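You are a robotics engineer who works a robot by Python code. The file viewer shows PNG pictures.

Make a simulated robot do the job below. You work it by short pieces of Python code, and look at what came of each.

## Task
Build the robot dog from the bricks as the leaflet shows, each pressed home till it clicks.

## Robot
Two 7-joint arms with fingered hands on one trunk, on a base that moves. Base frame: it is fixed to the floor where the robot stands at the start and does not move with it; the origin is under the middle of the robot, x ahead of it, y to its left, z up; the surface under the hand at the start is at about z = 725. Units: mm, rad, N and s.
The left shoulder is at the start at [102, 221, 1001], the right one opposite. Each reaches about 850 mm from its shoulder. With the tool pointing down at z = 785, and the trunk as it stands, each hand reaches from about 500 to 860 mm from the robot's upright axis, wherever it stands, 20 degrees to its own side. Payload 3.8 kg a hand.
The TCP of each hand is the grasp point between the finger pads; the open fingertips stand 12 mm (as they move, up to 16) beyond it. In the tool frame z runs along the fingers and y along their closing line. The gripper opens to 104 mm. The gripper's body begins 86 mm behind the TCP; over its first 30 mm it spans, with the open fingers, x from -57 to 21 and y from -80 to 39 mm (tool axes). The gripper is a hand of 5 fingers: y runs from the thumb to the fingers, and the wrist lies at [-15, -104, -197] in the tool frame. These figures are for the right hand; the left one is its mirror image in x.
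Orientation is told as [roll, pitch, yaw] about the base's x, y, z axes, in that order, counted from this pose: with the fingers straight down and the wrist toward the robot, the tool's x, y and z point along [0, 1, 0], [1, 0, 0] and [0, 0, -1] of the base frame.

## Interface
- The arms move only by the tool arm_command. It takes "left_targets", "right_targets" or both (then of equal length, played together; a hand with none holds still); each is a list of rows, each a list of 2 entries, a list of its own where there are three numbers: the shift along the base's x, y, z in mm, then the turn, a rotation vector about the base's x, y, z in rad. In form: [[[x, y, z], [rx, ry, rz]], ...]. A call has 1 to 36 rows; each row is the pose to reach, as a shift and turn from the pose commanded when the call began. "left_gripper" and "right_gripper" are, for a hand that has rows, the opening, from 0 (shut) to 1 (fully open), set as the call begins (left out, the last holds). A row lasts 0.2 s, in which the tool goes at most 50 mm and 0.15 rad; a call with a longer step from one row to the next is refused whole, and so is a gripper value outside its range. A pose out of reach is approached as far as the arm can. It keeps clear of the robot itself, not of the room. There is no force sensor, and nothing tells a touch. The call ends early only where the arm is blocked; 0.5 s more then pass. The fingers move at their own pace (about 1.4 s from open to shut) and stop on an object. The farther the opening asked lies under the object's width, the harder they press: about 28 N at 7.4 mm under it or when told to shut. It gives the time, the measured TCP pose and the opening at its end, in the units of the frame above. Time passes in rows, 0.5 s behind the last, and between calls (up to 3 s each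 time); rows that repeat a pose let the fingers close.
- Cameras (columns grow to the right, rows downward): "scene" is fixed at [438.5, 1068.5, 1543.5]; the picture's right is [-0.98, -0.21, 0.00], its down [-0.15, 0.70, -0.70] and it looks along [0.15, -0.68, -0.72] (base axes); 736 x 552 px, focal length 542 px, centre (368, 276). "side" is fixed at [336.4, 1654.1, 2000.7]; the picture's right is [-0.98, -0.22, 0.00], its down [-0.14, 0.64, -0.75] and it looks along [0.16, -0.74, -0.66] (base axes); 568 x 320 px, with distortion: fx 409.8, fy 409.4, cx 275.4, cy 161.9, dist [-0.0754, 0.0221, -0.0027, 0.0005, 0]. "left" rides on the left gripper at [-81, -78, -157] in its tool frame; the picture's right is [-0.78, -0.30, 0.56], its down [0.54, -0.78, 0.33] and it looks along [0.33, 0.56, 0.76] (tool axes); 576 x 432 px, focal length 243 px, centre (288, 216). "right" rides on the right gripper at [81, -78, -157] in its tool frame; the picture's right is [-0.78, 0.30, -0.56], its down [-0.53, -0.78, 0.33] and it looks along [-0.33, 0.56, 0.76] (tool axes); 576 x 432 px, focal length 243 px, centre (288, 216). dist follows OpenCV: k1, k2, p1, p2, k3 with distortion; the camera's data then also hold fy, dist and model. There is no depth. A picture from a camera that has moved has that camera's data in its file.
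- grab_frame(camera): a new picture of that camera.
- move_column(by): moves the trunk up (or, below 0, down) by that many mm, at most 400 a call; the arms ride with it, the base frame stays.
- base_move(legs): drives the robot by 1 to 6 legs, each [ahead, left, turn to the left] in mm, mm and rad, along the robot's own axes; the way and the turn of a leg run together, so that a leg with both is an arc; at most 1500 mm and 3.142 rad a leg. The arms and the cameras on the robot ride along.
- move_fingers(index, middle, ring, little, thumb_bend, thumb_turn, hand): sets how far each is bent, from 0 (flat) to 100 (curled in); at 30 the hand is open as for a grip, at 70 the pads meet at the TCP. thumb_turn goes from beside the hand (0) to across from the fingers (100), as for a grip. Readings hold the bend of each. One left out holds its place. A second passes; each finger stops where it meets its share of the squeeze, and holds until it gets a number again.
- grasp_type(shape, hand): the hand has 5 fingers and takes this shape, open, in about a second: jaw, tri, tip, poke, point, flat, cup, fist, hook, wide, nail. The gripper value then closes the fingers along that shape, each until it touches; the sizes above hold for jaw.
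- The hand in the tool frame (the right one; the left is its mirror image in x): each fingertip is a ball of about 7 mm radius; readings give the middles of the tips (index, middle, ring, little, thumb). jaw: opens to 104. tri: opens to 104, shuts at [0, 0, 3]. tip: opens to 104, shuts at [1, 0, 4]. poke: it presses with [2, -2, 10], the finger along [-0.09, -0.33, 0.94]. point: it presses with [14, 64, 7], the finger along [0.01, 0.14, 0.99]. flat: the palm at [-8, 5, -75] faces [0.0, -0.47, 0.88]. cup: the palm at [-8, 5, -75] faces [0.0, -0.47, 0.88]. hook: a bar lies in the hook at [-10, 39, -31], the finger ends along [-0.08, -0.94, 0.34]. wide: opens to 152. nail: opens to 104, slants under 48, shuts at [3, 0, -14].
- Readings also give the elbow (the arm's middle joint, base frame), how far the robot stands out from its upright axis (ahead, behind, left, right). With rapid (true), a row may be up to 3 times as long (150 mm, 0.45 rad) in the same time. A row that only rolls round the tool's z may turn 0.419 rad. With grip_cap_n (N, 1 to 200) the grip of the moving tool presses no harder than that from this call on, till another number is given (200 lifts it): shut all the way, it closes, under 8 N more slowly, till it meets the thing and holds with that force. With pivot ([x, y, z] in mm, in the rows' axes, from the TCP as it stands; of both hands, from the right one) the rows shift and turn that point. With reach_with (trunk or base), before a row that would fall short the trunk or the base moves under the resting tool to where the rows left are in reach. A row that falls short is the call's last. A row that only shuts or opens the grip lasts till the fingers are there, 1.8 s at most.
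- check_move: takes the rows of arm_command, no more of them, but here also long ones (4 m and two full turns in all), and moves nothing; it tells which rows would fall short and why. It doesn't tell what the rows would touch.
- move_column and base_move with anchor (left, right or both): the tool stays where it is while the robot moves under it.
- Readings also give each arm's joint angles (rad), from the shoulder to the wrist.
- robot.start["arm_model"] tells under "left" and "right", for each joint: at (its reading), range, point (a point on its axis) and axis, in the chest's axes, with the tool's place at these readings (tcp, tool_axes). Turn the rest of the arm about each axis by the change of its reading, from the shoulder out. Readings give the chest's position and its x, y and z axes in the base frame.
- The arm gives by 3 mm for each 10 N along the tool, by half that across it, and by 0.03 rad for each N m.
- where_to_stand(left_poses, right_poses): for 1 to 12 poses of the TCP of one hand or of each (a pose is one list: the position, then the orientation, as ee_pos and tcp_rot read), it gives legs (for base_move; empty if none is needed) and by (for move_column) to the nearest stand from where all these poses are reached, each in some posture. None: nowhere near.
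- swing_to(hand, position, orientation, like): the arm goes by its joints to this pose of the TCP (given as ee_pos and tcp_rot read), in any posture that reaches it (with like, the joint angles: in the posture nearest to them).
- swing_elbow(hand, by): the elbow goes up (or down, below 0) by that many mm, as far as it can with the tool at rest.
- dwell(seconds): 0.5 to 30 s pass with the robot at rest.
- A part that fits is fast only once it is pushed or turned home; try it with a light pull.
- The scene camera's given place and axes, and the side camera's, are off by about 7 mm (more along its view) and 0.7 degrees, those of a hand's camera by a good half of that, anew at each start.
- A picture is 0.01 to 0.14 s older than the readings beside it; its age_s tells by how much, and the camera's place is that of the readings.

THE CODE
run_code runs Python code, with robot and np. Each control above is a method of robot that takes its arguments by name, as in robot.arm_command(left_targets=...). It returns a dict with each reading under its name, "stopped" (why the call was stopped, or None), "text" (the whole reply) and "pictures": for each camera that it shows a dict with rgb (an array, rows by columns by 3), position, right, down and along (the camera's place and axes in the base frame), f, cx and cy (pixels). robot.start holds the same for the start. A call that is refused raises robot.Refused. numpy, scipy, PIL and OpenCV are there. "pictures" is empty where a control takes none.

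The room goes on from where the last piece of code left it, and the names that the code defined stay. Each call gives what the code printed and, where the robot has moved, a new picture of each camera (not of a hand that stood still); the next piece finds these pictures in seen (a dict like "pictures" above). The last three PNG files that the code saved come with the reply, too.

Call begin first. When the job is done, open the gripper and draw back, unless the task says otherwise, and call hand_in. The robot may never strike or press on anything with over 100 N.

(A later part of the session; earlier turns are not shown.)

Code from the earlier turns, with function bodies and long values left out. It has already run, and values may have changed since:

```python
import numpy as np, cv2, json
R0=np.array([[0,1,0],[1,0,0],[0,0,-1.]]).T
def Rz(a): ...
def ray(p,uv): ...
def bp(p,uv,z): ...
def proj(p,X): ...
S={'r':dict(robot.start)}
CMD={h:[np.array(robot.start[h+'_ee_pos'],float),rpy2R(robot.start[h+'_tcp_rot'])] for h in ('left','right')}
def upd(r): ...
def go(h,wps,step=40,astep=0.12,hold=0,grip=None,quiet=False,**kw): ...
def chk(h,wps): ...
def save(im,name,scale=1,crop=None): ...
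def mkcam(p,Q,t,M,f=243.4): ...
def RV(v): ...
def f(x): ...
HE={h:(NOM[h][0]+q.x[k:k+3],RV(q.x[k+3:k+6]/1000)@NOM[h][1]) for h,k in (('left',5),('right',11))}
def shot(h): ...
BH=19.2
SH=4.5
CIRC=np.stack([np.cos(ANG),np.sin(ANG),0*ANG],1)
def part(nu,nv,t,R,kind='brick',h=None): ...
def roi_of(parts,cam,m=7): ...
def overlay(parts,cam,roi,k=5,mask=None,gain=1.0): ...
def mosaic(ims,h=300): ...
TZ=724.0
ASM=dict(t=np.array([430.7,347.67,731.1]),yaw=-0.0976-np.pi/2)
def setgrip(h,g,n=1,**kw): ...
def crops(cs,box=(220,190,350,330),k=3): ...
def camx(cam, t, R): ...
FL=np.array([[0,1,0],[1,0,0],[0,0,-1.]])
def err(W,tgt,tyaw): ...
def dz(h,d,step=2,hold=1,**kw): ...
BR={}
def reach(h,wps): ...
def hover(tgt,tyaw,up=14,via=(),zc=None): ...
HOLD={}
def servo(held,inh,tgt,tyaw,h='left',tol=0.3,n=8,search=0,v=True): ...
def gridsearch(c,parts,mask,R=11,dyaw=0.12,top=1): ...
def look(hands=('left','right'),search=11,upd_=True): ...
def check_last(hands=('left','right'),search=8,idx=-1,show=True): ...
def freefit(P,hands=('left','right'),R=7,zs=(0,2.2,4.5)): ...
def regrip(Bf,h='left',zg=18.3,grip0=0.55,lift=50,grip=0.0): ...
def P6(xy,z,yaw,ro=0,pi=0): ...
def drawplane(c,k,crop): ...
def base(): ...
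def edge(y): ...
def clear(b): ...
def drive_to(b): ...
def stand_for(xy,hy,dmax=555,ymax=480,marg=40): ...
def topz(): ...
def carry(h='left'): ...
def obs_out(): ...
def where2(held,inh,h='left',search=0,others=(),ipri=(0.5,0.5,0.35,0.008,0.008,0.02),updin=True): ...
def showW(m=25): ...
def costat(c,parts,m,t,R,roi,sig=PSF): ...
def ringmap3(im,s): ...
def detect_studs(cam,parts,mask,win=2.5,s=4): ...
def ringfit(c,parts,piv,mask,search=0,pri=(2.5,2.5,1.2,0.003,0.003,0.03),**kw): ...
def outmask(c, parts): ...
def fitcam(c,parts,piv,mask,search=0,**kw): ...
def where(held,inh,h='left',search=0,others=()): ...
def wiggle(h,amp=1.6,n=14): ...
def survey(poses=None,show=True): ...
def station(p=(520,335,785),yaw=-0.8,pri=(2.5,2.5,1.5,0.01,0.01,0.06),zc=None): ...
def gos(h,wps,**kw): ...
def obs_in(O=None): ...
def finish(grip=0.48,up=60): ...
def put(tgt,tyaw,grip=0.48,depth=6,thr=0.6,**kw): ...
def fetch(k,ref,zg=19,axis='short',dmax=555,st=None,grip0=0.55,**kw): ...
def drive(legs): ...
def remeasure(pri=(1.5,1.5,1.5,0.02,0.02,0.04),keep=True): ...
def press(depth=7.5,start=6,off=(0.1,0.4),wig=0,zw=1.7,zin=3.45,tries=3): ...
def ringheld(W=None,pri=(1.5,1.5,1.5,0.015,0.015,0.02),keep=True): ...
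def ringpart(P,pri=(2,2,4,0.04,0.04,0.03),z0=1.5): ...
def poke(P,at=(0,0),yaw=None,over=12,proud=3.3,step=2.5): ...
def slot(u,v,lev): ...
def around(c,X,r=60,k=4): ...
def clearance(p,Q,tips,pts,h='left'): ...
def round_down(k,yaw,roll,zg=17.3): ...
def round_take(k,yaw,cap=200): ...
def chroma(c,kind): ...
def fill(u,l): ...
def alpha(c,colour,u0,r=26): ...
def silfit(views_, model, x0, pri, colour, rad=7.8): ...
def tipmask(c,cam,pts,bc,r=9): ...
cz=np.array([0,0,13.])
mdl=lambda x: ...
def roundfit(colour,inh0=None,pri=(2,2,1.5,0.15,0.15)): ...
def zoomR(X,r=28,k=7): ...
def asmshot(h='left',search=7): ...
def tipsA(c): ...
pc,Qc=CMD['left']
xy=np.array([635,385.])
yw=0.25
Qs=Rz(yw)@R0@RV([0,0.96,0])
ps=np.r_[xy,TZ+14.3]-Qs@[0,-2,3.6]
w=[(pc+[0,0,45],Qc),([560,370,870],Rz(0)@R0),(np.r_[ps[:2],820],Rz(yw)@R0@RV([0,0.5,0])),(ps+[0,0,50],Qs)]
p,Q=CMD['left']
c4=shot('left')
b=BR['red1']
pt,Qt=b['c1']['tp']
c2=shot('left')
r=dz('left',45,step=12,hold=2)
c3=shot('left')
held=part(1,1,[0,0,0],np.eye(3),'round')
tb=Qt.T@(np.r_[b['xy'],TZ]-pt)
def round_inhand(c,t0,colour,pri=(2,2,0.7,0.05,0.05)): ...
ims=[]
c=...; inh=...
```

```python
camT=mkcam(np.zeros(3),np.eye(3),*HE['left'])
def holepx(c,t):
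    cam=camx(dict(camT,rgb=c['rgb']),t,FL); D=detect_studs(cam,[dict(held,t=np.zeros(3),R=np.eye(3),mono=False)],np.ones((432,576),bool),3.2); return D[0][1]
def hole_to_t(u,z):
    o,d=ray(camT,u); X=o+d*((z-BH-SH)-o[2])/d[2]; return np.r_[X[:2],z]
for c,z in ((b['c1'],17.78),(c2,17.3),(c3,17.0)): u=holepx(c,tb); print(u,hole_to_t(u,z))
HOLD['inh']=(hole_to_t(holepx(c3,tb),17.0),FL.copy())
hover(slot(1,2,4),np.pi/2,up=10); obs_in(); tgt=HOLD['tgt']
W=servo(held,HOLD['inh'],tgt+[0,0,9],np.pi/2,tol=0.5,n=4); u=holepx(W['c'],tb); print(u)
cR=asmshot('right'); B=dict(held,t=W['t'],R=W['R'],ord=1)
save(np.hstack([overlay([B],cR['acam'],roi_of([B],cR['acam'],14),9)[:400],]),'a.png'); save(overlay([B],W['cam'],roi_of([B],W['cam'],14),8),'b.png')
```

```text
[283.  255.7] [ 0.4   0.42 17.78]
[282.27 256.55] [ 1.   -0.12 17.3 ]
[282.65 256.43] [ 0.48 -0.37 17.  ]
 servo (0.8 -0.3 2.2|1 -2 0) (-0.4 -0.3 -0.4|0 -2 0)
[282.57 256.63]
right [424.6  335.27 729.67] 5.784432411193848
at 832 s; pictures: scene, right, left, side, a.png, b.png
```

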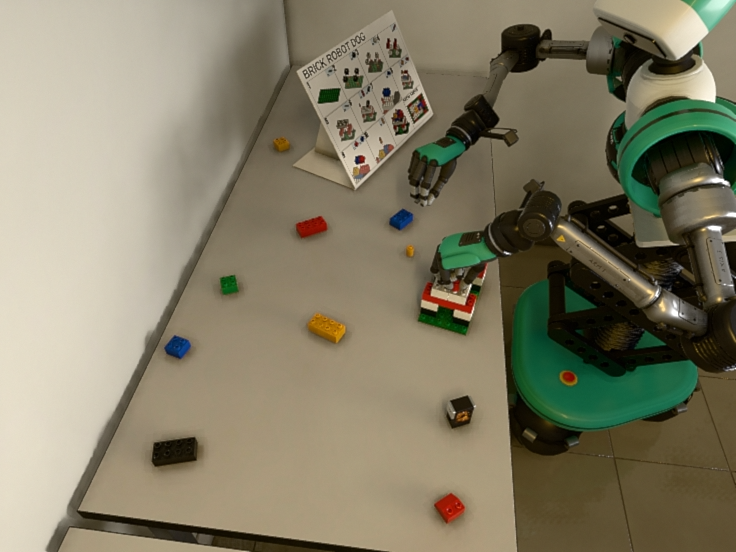

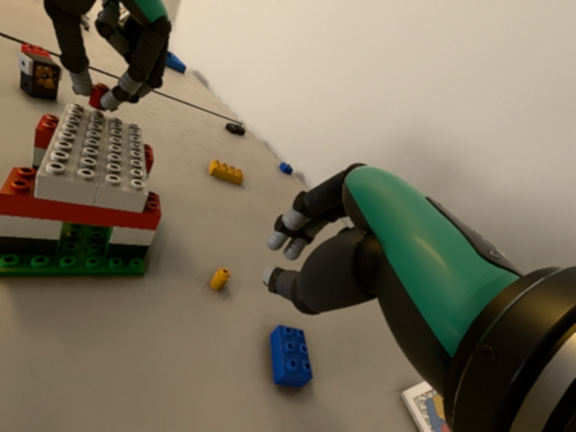

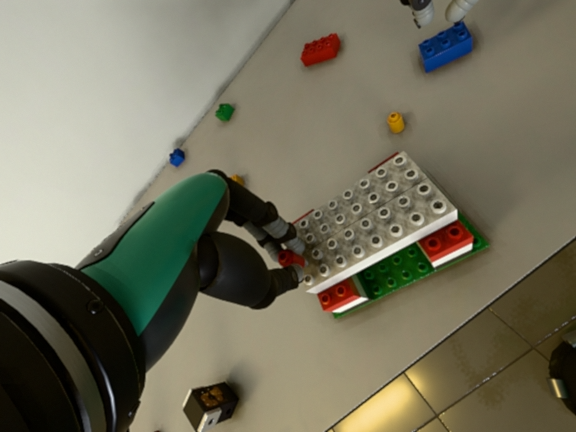

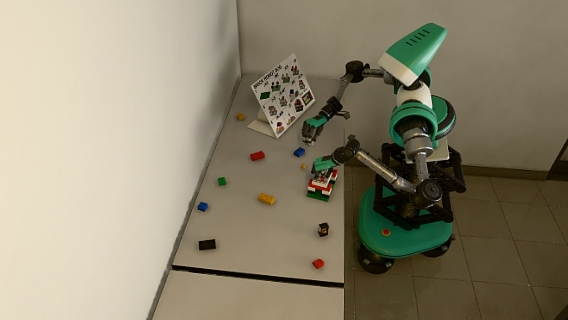

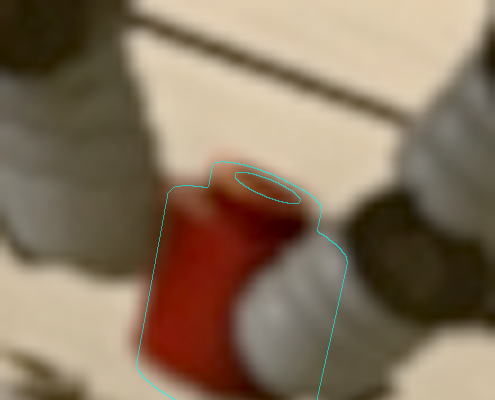

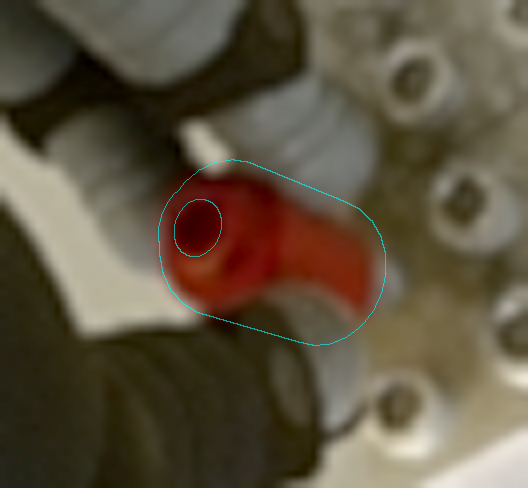

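```python
dz('left',6,step=3,hold=2)
HOLD['inh']=(hole_to_t(u,16.2),FL.copy()); print(HOLD['inh'][0])
def tipmask(c,cam,pts,bc,r=8.5):
    m=np.ones((432,576),np.uint8)
    for X in pts:
        d=X-cam['position']
        if np.linalg.norm(d)<np.linalg.norm(bc-cam['position'])+6:
            d=d/np.linalg.norm(d); e1=np.cross(d,[0,0,1.]); e1/=np.linalg.norm(e1)
            cv2.fillConvexPoly(m,(proj(cam,X+r*(CIRC[:,:1]*e1+CIRC[:,1:2]*np.cross(d,e1)))-0.5).round().astype(np.int32),0)
    return m>0
keep=HOLD['inh']; im=roundfit('red',pri=(1,1,1,0.05,0.05)); save(im,'a.png')
```

```text
[ 0.18 -0.9  16.2 ]
round: vs target [ 1.54 -1.16 15.57] axis [-111.74   33.23  993.18] dx [0.34 0.03 0.34] [ -33.75 -110.01] sd [0.24 0.1  0.15 0.01 0.03] inh [-1.59 -1.31 15.78] roll [ 0.03 -0.11 -0.  ]
at 833 s; pictures: scene, left, side, a.png
```

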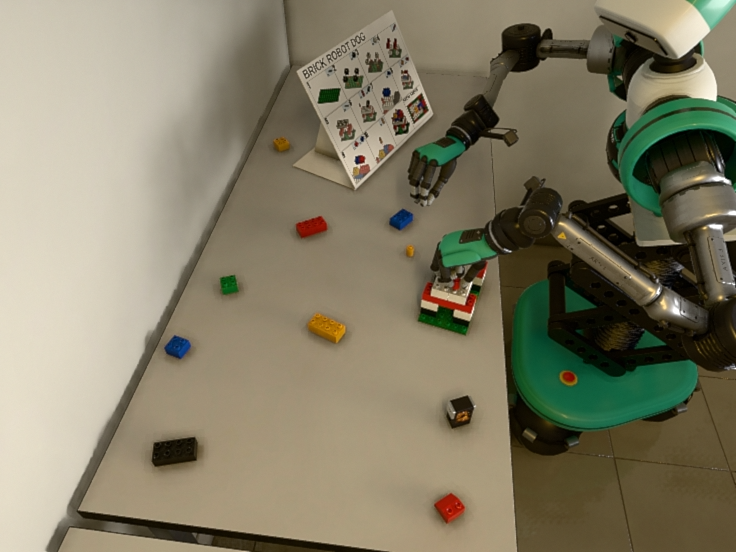

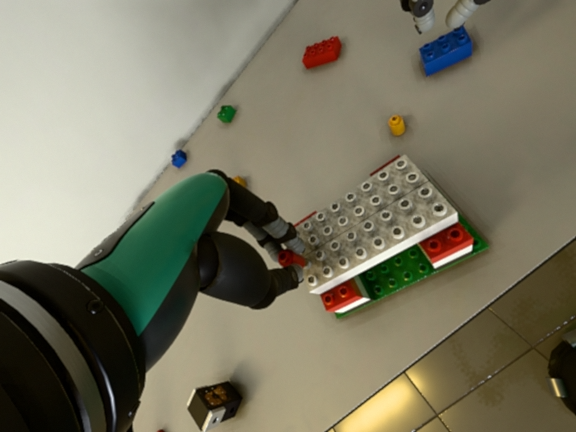

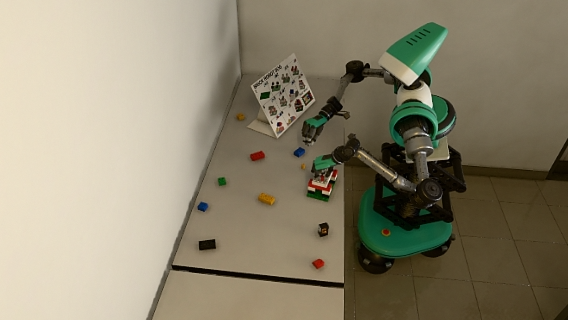

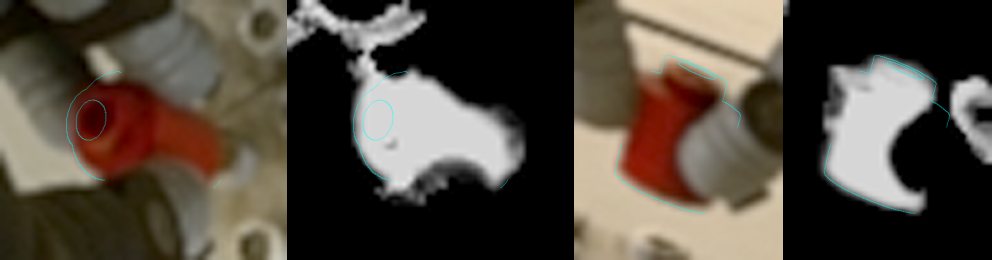

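```python
import inspect
print(HOLD['inh'], HOLD['tgt'], HOLD['tyaw'], type(HOLD['held']))
HOLD['inh']=(np.array([0.0,-1.3,16.0]), RV([0.03,0,0])@FL)
W=where(HOLD['held'],HOLD['inh'])
print(W.keys())
print(err(W,HOLD['tgt'],HOLD['tyaw']))
cl=shot('left'); cr=shot('right')
print(cl.keys())
from PIL import Image
Image.fromarray(cl['rgb']).resize((1152,864),Image.LANCZOS).save('l.png')
Image.fromarray(cr['rgb']).resize((1152,864),Image.LANCZOS).save('r.png')
```

```text
(array([-1.59, -1.31, 15.78]), array([[-0.  ,  0.99,  0.11],
       [ 1.  , -0.  ,  0.03],
       [ 0.03,  0.11, -0.99]])) [-56.   -8.   78.1] 1.5707963267948966 <class 'dict'>
dict_keys(['t', 'R', 'T', 'c', 'e', 'cam', 'm', 'mv', 'v'])
(array([-0.06, -1.14, 15.34]), array([-0.03, -0.  , -0.  ]))
dict_keys(['position', 'right', 'down', 'along', 'f', 'cx', 'cy', 'age_s', 'rgb', 'cmd', 'meas', 'hand', 'tips', 'tp', 'cam'])
at 833 s; pictures: l.png, r.png
```

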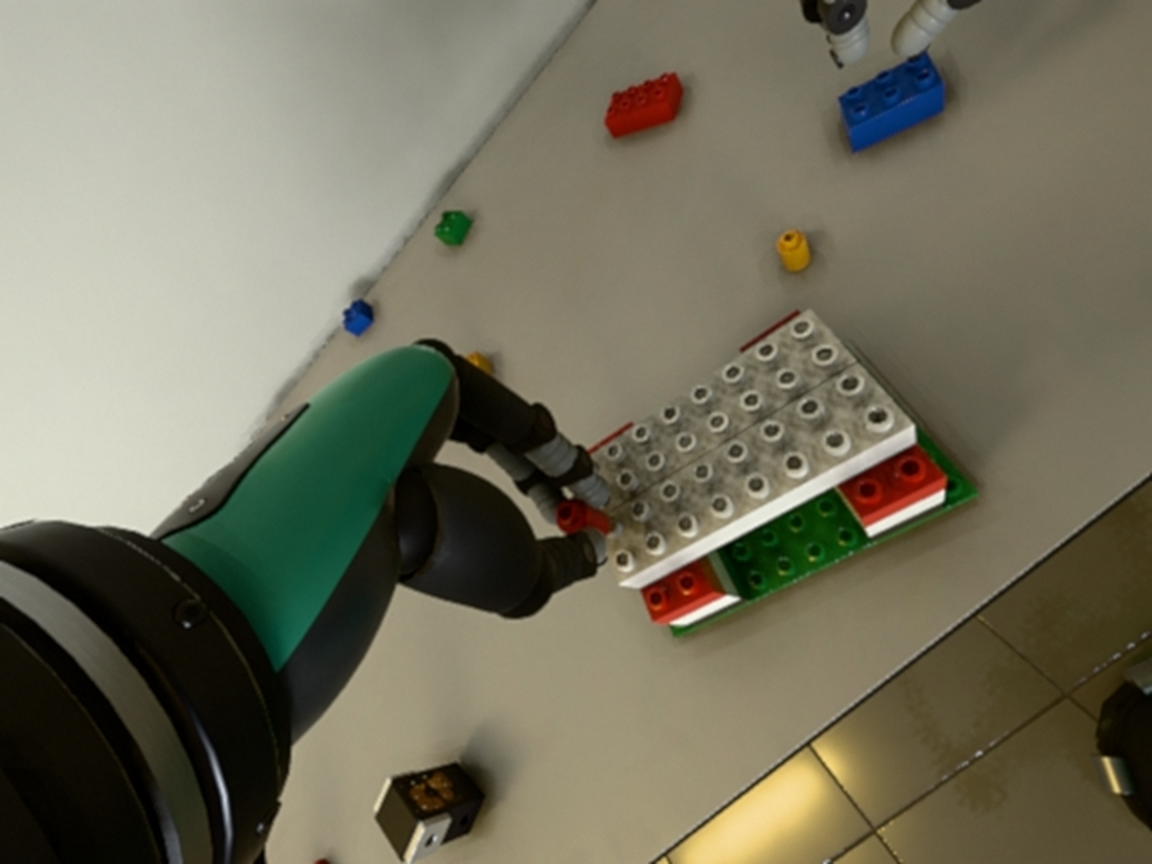

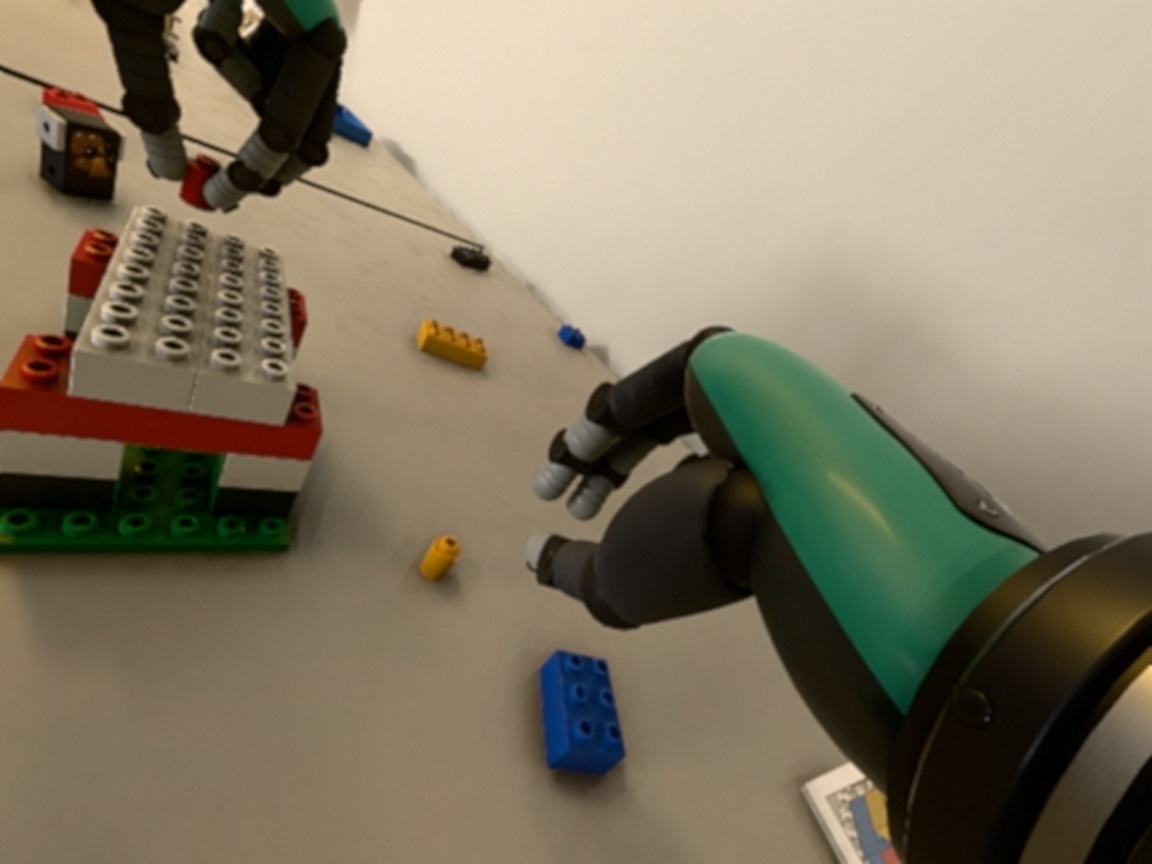

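```python
import cv2
def pj(cam,X):
    X=np.atleast_2d(X)-cam['position']
    z=X@cam['along']
    return np.c_[cam['cx']+cam['f']*(X@cam['right'])/z, cam['cy']+cam['f']*(X@cam['down'])/z]
def zoomdraw(rgb,cam,lines,ctr,r=26,k=12,gain=1.0):
    u=pj(cam,ctr)[0]; x0=int(u[0]-r); y0=int(u[1]-r)
    pad=cv2.copyMakeBorder(rgb,200,200,200,200,cv2.BORDER_CONSTANT)
    im=cv2.resize(pad[y0+200:y0+200+2*r,x0+200:x0+200+2*r],None,fx=k,fy=k,interpolation=cv2.INTER_CUBIC)
    im=np.clip(im.astype(float)*gain,0,255).astype(np.uint8)
    for L in lines:
        p=(pj(cam,L)-[x0,y0]+0.5)*k
        cv2.polylines(im,[np.round(p*4).astype(np.int32)],False,(0,255,255),1,cv2.LINE_AA,2)
    return im
def circ(r,z,n=24):
    a=np.linspace(0,2*np.pi,n); return np.c_[r*np.cos(a),r*np.sin(a),np.full(n,z)]
print({k:(v if not isinstance(v,np.ndarray) or v.size<10 else v.shape) for k,v in HOLD['held'].items()})
def roundlines(t,R):
    return [circ(7.9,0)@R.T+t,circ(7.9,19.2)@R.T+t,circ(4.7,23.7)@R.T+t]
tp,Rt=cl['tp']
t=tp+Rt@HOLD['inh'][0]; R=Rt@HOLD['inh'][1]
ims=[zoomdraw(c['rgb'],c['cam'],roundlines(t,R),t+[0,0,10],gain=1.4) for c in (cl,cr)]
Image.fromarray(np.hstack(ims)).save('z.png')
print(t,R)
```

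```text
{'nu': 1, 'nv': 1, 't': array([0., 0., 0.]), 'R': array([[1., 0., 0.],
       [0., 1., 0.],
       [0., 0., 1.]]), 'kind': 'round', 'h': 19.2, 'FL': array([[ 0.,  1.,  0.],
       [ 1.,  0.,  0.],
       [ 0.,  0., -1.]]), 'name': 'red1', 'mono': True}
[423.45 390.33 825.02] [[ 0.99  0.14  0.03]
 [-0.14  0.99 -0.  ]
 [-0.03 -0.    1.  ]]
at 833 s; pictures: z.png
```

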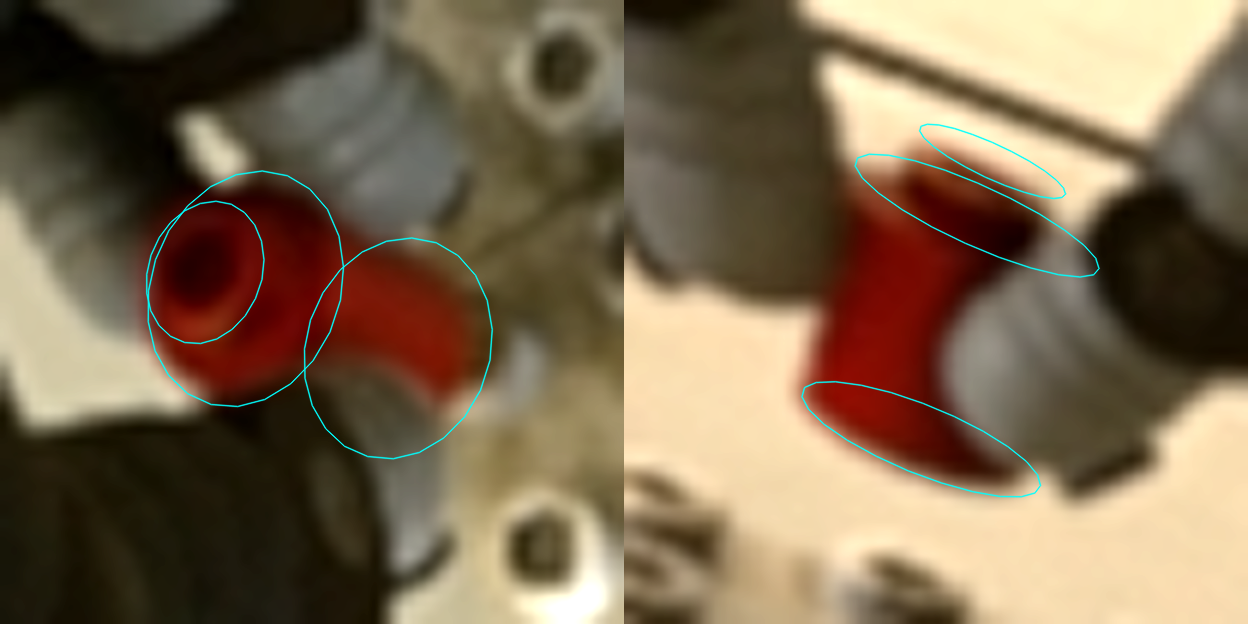

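```python
W=servo(HOLD['held'],HOLD['inh'],HOLD['tgt']+[0,0,6.5],HOLD['tyaw'])
def both(W=None,r=26,k=12,gain=1.3,lines=None,show=True):
    # draws in assembly frame with assembly-tracked cameras
    Wl=where(HOLD['held'],HOLD['inh'])
    Wr=where(HOLD['held'],HOLD['inh'],h='right',search=8)
    return Wl,Wr
Wl=where(HOLD['held'],HOLD['inh'])
print(err(Wl,HOLD['tgt'],HOLD['tyaw']))
o=asmshot('right')
print(type(o), o.keys() if isinstance(o,dict) else [type(x) for x in o])
```

```text
Traceback (most recent call last):
  File "code121", line 1, in <module>
    W=servo(HOLD['held'],HOLD['inh'],HOLD['tgt']+[0,0,6.5],HOLD['tyaw'])
Fail: servo far (-0.1 -1.1 8.8|-29 -1 0)
at 833 s; pictures: none, as the robot has not moved
```

```python
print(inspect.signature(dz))
p0,R0c=shot('left')['cmd']
go('left',[(p0+[0,0,-5],R0c)],hold=1)
W=servo(HOLD['held'],HOLD['inh'],HOLD['tgt']+[0,0,7],HOLD['tyaw'])
Wl=where(HOLD['held'],HOLD['inh'])
print(err(Wl,HOLD['tgt'],HOLD['tyaw']))
o=asmshot('right')
print(type(o), o.keys() if isinstance(o,dict) else [type(x) for x in o])
```

```text
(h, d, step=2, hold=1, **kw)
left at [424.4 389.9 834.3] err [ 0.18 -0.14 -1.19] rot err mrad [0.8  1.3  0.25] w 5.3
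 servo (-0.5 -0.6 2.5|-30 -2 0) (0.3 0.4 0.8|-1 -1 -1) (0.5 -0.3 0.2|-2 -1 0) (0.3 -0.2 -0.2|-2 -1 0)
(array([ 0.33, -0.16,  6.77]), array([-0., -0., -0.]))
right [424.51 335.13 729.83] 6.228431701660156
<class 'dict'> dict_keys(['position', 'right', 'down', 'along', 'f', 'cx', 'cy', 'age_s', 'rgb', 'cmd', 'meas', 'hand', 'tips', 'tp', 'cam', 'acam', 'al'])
at 835 s; pictures: scene, left, side
```

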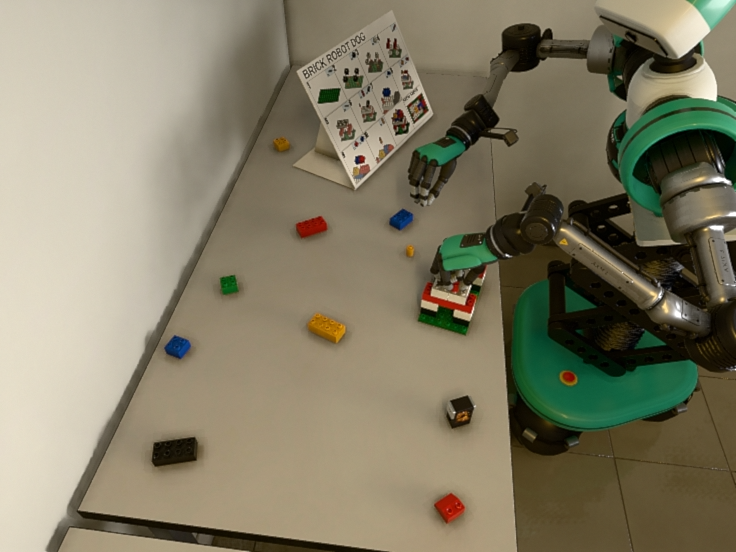

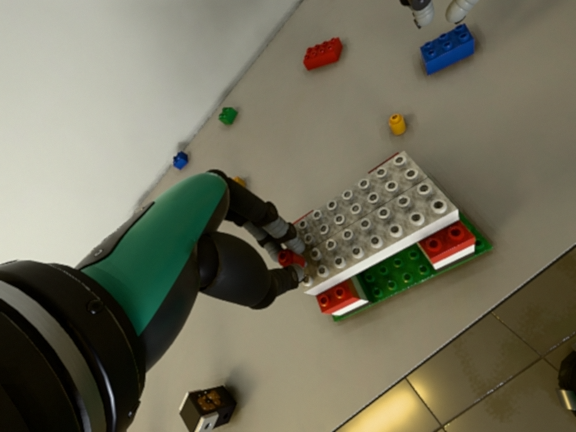

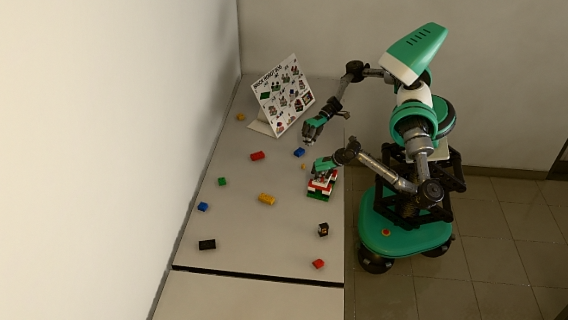

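```python
print(ASM)
def studlines(us,vs,lev):
    L=[]
    for u in us:
        for v in vs:
            L.append(circ(4.7,4.5)+slot(u,v,lev))
    return L
def rview(W=None,r=30,k=10,gain=1.2,lev=4,us=(1,2,3),vs=(1,2,3,4),name='z.png'):
    W=W or where(HOLD['held'],HOLD['inh'])
    o=asmshot('right')
    L=roundlines(W['t'],W['R'])+studlines(us,vs,lev)
    ims=[zoomdraw(W['c']['rgb'],W['cam'],L,W['t']+[0,0,6],r,k,gain),zoomdraw(o['rgb'],o['acam'],L,W['t']+[0,0,6],r,k,1.0)]
    ims2=[zoomdraw(W['c']['rgb'],W['cam'],[],W['t']+[0,0,6],r,k,gain),zoomdraw(o['rgb'],o['acam'],[],W['t']+[0,0,6],r,k,1.0)]
    Image.fromarray(np.vstack([np.hstack(ims),np.hstack(ims2)])).save(name)
    return W,o
W,o=rview()
```

```text
{'t': array([424.28, 334.24, 731.1 ]), 'yaw': np.float64(-1.7165430049047101)}
right [424.52 335.17 729.81] 7.420206546783447
at 835 s; pictures: z.png
```

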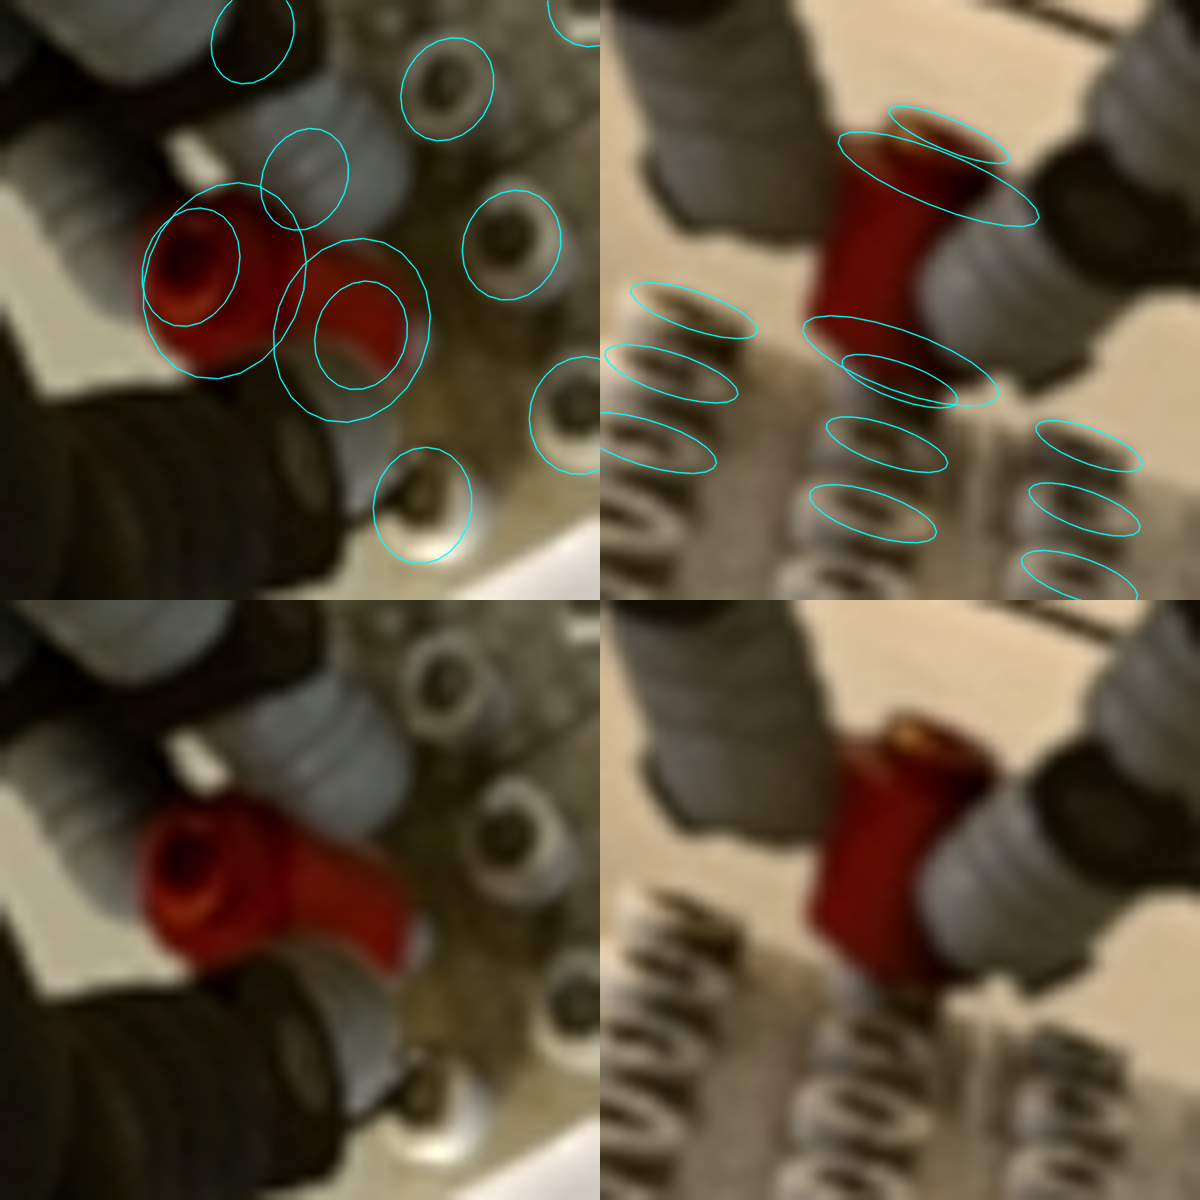

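```python
z_cmd=6.77
for d in (1.8,1.2,1.2,1.2):
    dz('left',-d,quiet=True); z_cmd-=d
    W=where(HOLD['held'],HOLD['inh'])
    e=err(W,HOLD['tgt'],HOLD['tyaw'])
    print(round(z_cmd,2),e[0],np.round(e[1]*1000), W['c']['tips'][[0,1,4]].round(1).tolist())
W,o=rview(W)
```

```text
Traceback (most recent call last):
  File "code124", line 3, in <module>
    dz('left',-d,quiet=True); z_cmd-=d
    ~~^^^^^^^^^^^^^^^^^^^^^^
TypeError: go() got multiple values for keyword argument 'quiet'
at 835 s; pictures: none, as the robot has not moved
```

```python
z_cmd=6.77
for d in (1.8,1.2,1.2,1.2):
    dz('left',-d); z_cmd-=d
    W=where(HOLD['held'],HOLD['inh'])
    e=err(W,HOLD['tgt'],HOLD['tyaw'])
    print(round(z_cmd,2),e[0],np.round(e[1]*1000), W['c']['tips'][[0,1,4]].round(1).tolist())
W,o=rview(W)
```

```text
4.97 [0.15 0.05 5.3 ] [-3. -2. -2.] [[-9.4, 7.4, 5.2], [8.4, 9.5, 4.0], [1.0, -13.5, 2.4]]
3.77 [0.1  0.19 5.03] [-2. -2. -1.] [[-9.4, 7.4, 5.2], [8.4, 9.5, 4.0], [1.0, -13.5, 2.4]]
2.57 [ 0.12 -0.47  4.65] [-1. -0. -1.] [[-8.3, 6.3, 3.5], [8.4, 9.5, 4.0], [0.4, -12.8, 3.1]]
1.37 [ 0.04 -0.61  4.49] [-0.  0. -0.] [[-10.8, 6.6, 4.4], [8.4, 9.5, 4.0], [0.4, -12.8, 3.1]]
right [424.41 335.   729.69] 6.547555446624756
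at 837 s; pictures: scene, side, z.png
```

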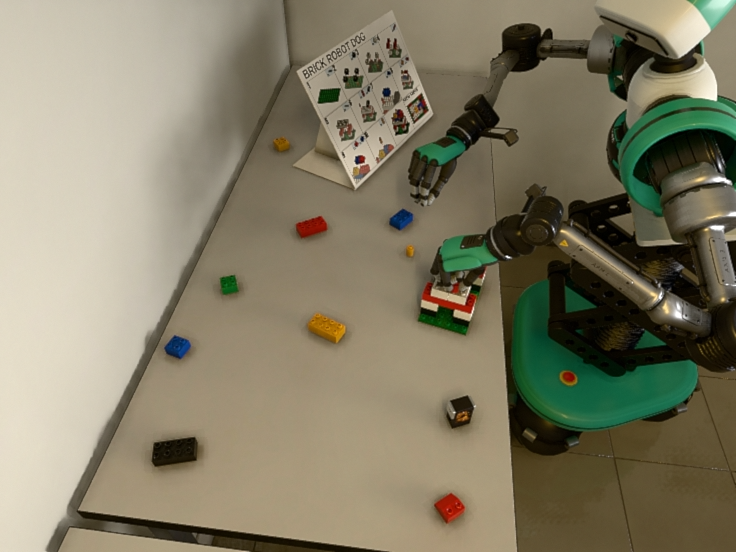

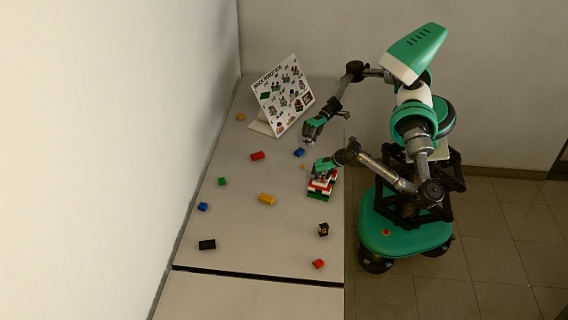

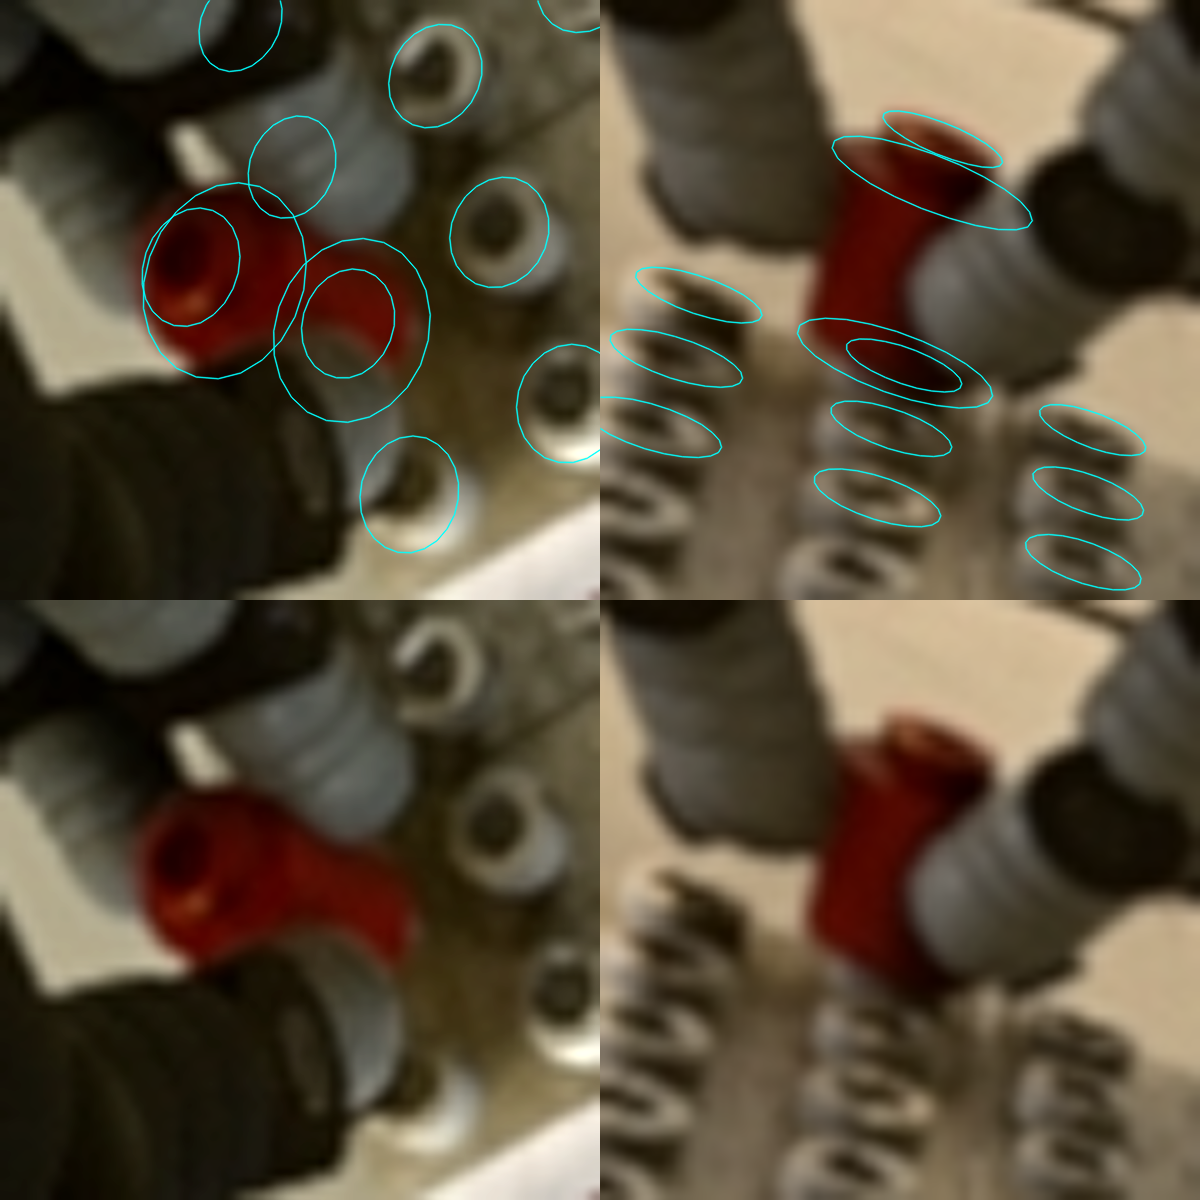

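```python
dz('left',7,step=2)
HOLD['inh']=(np.array([1.5,-0.9,16.4]), RV([0.0,0.08,0])@RV([0.01,0,0])@FL)
print(HOLD['inh'][1])
W,o=rview()
print(err(W,HOLD['tgt'],HOLD['tyaw']))
```

```text
[[ 0.    1.   -0.08]
 [ 1.    0.    0.01]
 [ 0.01 -0.08 -1.  ]]
right [424.32 335.07 729.68] 5.377382755279541
(array([-1.73,  0.51,  8.15]), array([0.02, 0.08, 0.  ]))
at 839 s; pictures: scene, left, side, z.png
```

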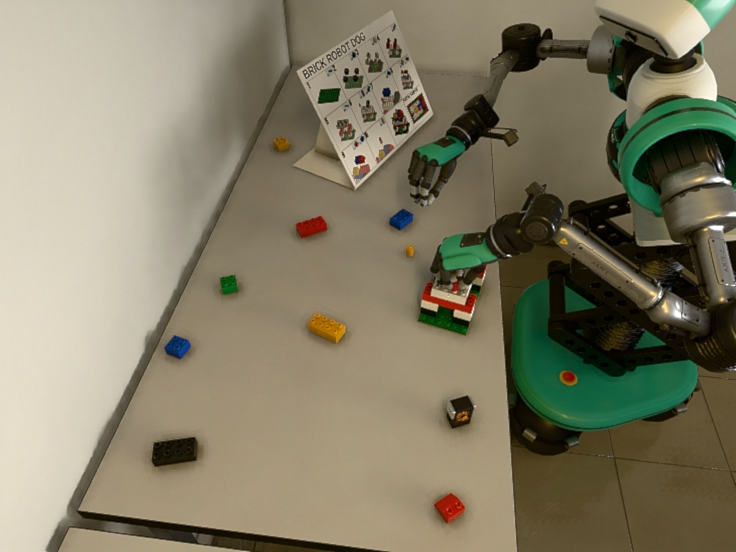

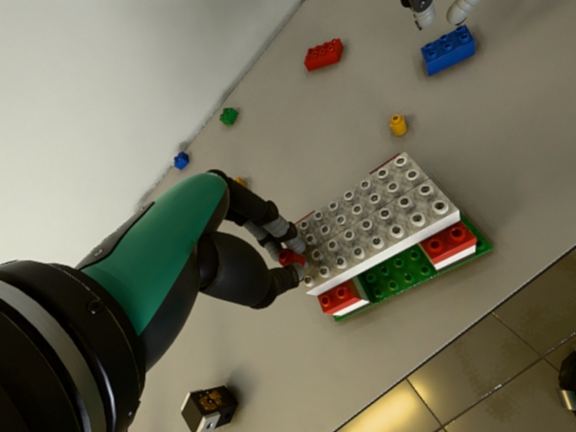

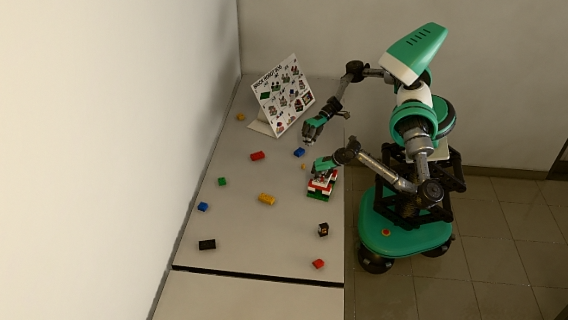

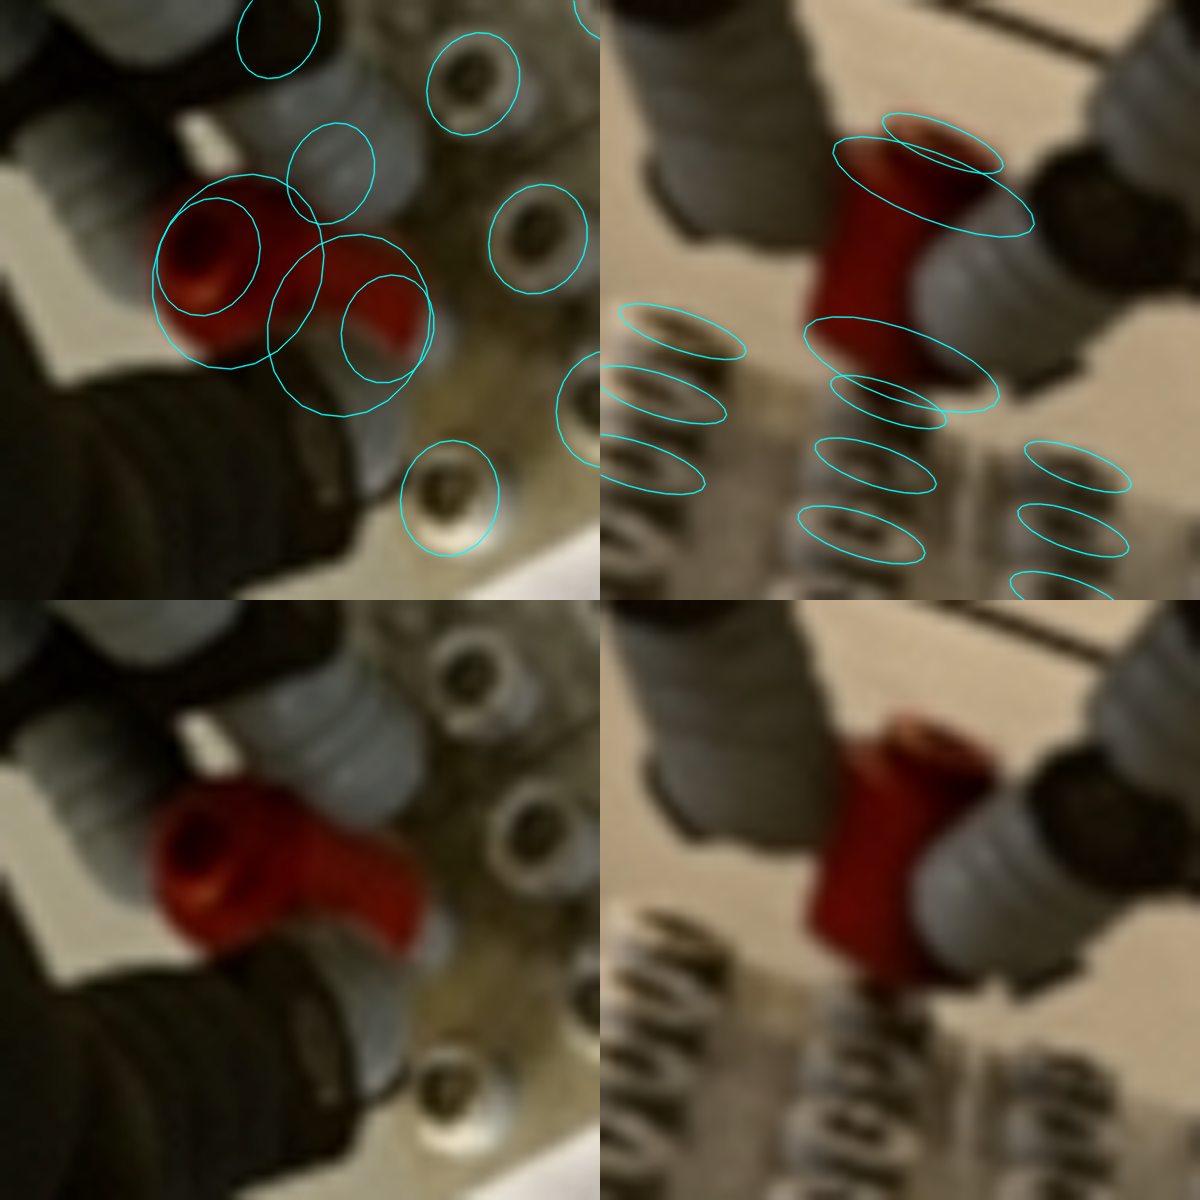

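```python
p0,R0c=shot('left')['cmd']
p1=p0+[0,0,22]
views=[]
go('left',[(p1,R0c)],hold=1,quiet=True)
for a in (0.7,0.0,-0.7,-1.4):
    Rn=Rz(a)@R0c
    try:
        print(a, chk('left',[(p1,Rn)]))
    except Exception as e: print('chk',e)
```

```text
0.7 every row is in reach
left fingertips at the last pose, as now bent (base frame): [[436.0, 385.0, 852.0], [427.0, 402.0, 852.0], [406.0, 407.0, 921.0], [399.0, 418.0, 925.0], [413.0, 383.0, 852.0]]
0.0 every row is in reach
left fingertips at the last pose, as now bent (base frame): [[430.0, 379.0, 852.0], [435.0, 397.0, 852.0], [422.0, 415.0, 921.0], [423.0, 427.0, 925.0], [412.0, 391.0, 852.0]]
-0.7 every row is in reach
left fingertips at the last pose, as now bent (base frame): [[422.0, 378.0, 852.0], [437.0, 389.0, 852.0], [439.0, 411.0, 921.0], [448.0, 419.0, 925.0], [416.0, 399.0, 852.0]]
-1.4 every row is in reach
left fingertips at the last pose, as now bent (base frame): [[415.0, 382.0, 852.0], [434.0, 381.0, 852.0], [449.0, 397.0, 921.0], [461.0, 397.0, 925.0], [424.0, 402.0, 852.0]]
at 839 s; pictures: scene, left, side
```

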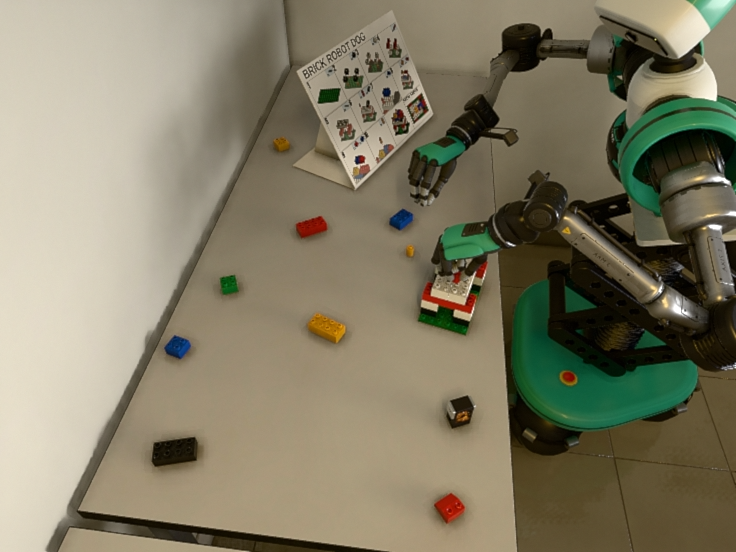

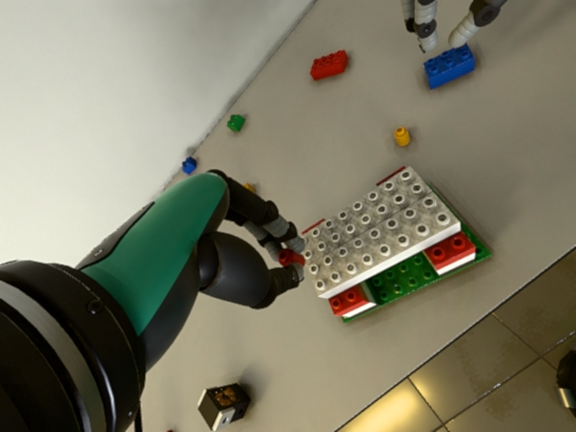

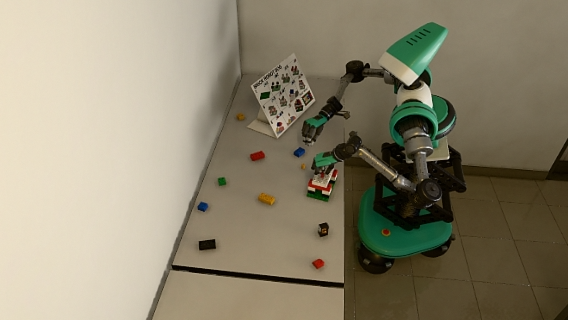

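```python
views=[]
for a in (0.6,0.0,-1.45):
    go('left',[(p1,Rz(a)@R0c)],hold=2,quiet=True)
    W=where(HOLD['held'],HOLD['inh'],search=6)
    o=asmshot('right')
    views.append((W,o))
    print(a,W['t'],W['e'])
def showviews(inh,k=8,r=26):
    rows=[[],[]]
    for W,o in views:
        Tp,TR=W['T']
        t=Tp+TR@inh[0]; R=TR@inh[1]
        ax=[np.array([[0,0,-5],[0,0,28]])@R.T+t]
        rows[0].append(zoomdraw(o['rgb'],o['acam'],roundlines(t,R)+ax,t+[0,0,10],r,k))
        rows[1].append(zoomdraw(o['rgb'],o['acam'],[],t+[0,0,10],r,k))
    Image.fromarray(np.vstack([np.hstack(r_) for r_ in rows])).save('z.png')
print(type(views[0][0]['T']))
showviews(HOLD['inh'])
```

```text
right [424.4  335.28 729.76] 5.740893363952637
0.6 [-57.44  -8.14 108.96] 0.10664112437201623
right [424.29 335.07 729.82] 4.865815162658691
0.0 [-56.91  -7.46 108.06] 0.1332843156084954
right [424.18 334.96 729.94] 6.391665935516357
-1.45 [-56.28  -5.57 108.46] 0.17340759392051777
<class 'tuple'>
Traceback (most recent call last):
  File "code128", line 18, in <module>
    showviews(HOLD['inh'])
    ~~~~~~~~~^^^^^^^^^^^^^
  File "code128", line 14, in showviews
    rows[0].append(zoomdraw(o['rgb'],o['acam'],roundlines(t,R)+ax,t+[0,0,10],r,k))
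                   ~~~~~~~~^^^^^^^^^^^^^^^^^^^^^^^^^^^^^^^^^^^^^^^^^^^^^^^^^^^^^^
  File "code120", line 9, in zoomdraw
    im=cv2.resize(pad[y0+200:y0+200+2*r,x0+200:x0+200+2*r],None,fx=k,fy=k,interpolation=cv2.INTER_CUBIC)
cv2.error: OpenCV(4.12.0) /io/opencv/modules/imgproc/src/resize.cpp:4208: error: (-215:Assertion failed) !ssize.empty() in function 'resize'
at 845 s; pictures: scene, left, side
```

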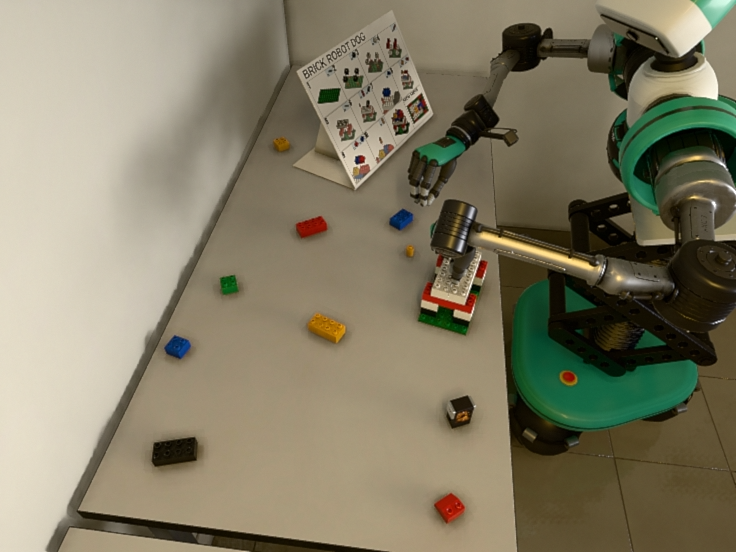

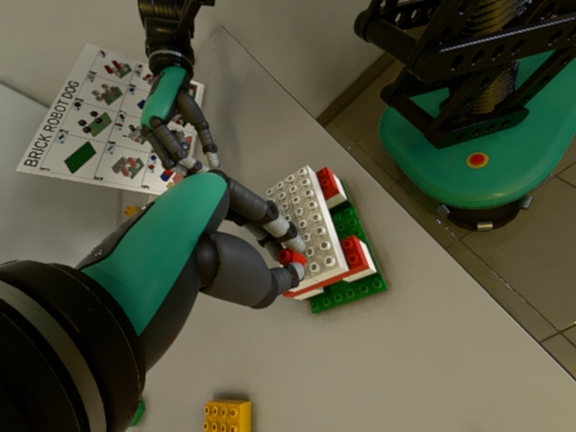

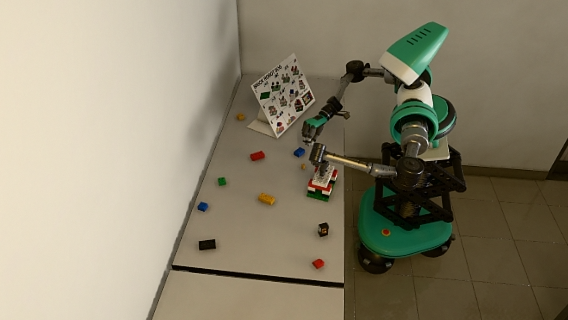

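```python
print(views[0][0]['T'])
def toolA(W,inh):
    TR=W['R']@inh[1].T; return W['t']-TR@inh[0],TR
inh_used=HOLD['inh']
TA=[toolA(W,inh_used) for W,o in views]
def showviews(inh,k=8,r=26):
    rows=[[],[]]
    for (W,o),(Tp,TR) in zip(views,TA):
        t=Tp+TR@inh[0]; R=TR@inh[1]
        ax=[np.array([[0,0,-5],[0,0,28]])@R.T+t]
        rows[0].append(zoomdraw(o['rgb'],o['acam'],roundlines(t,R)+ax,t+[0,0,10],r,k))
        rows[1].append(zoomdraw(o['rgb'],o['acam'],[],t+[0,0,10],r,k))
    Image.fromarray(np.vstack([np.hstack(r_) for r_ in rows])).save('z.png')
showviews(HOLD['inh'],k=10,r=22)
```

```text
(array([423.19, 333.65, 731.02]), array([[-0.14,  0.99,  0.  ],
       [-0.99, -0.14,  0.  ],
       [ 0.  , -0.  ,  1.  ]]))
at 845 s; pictures: z.png
```

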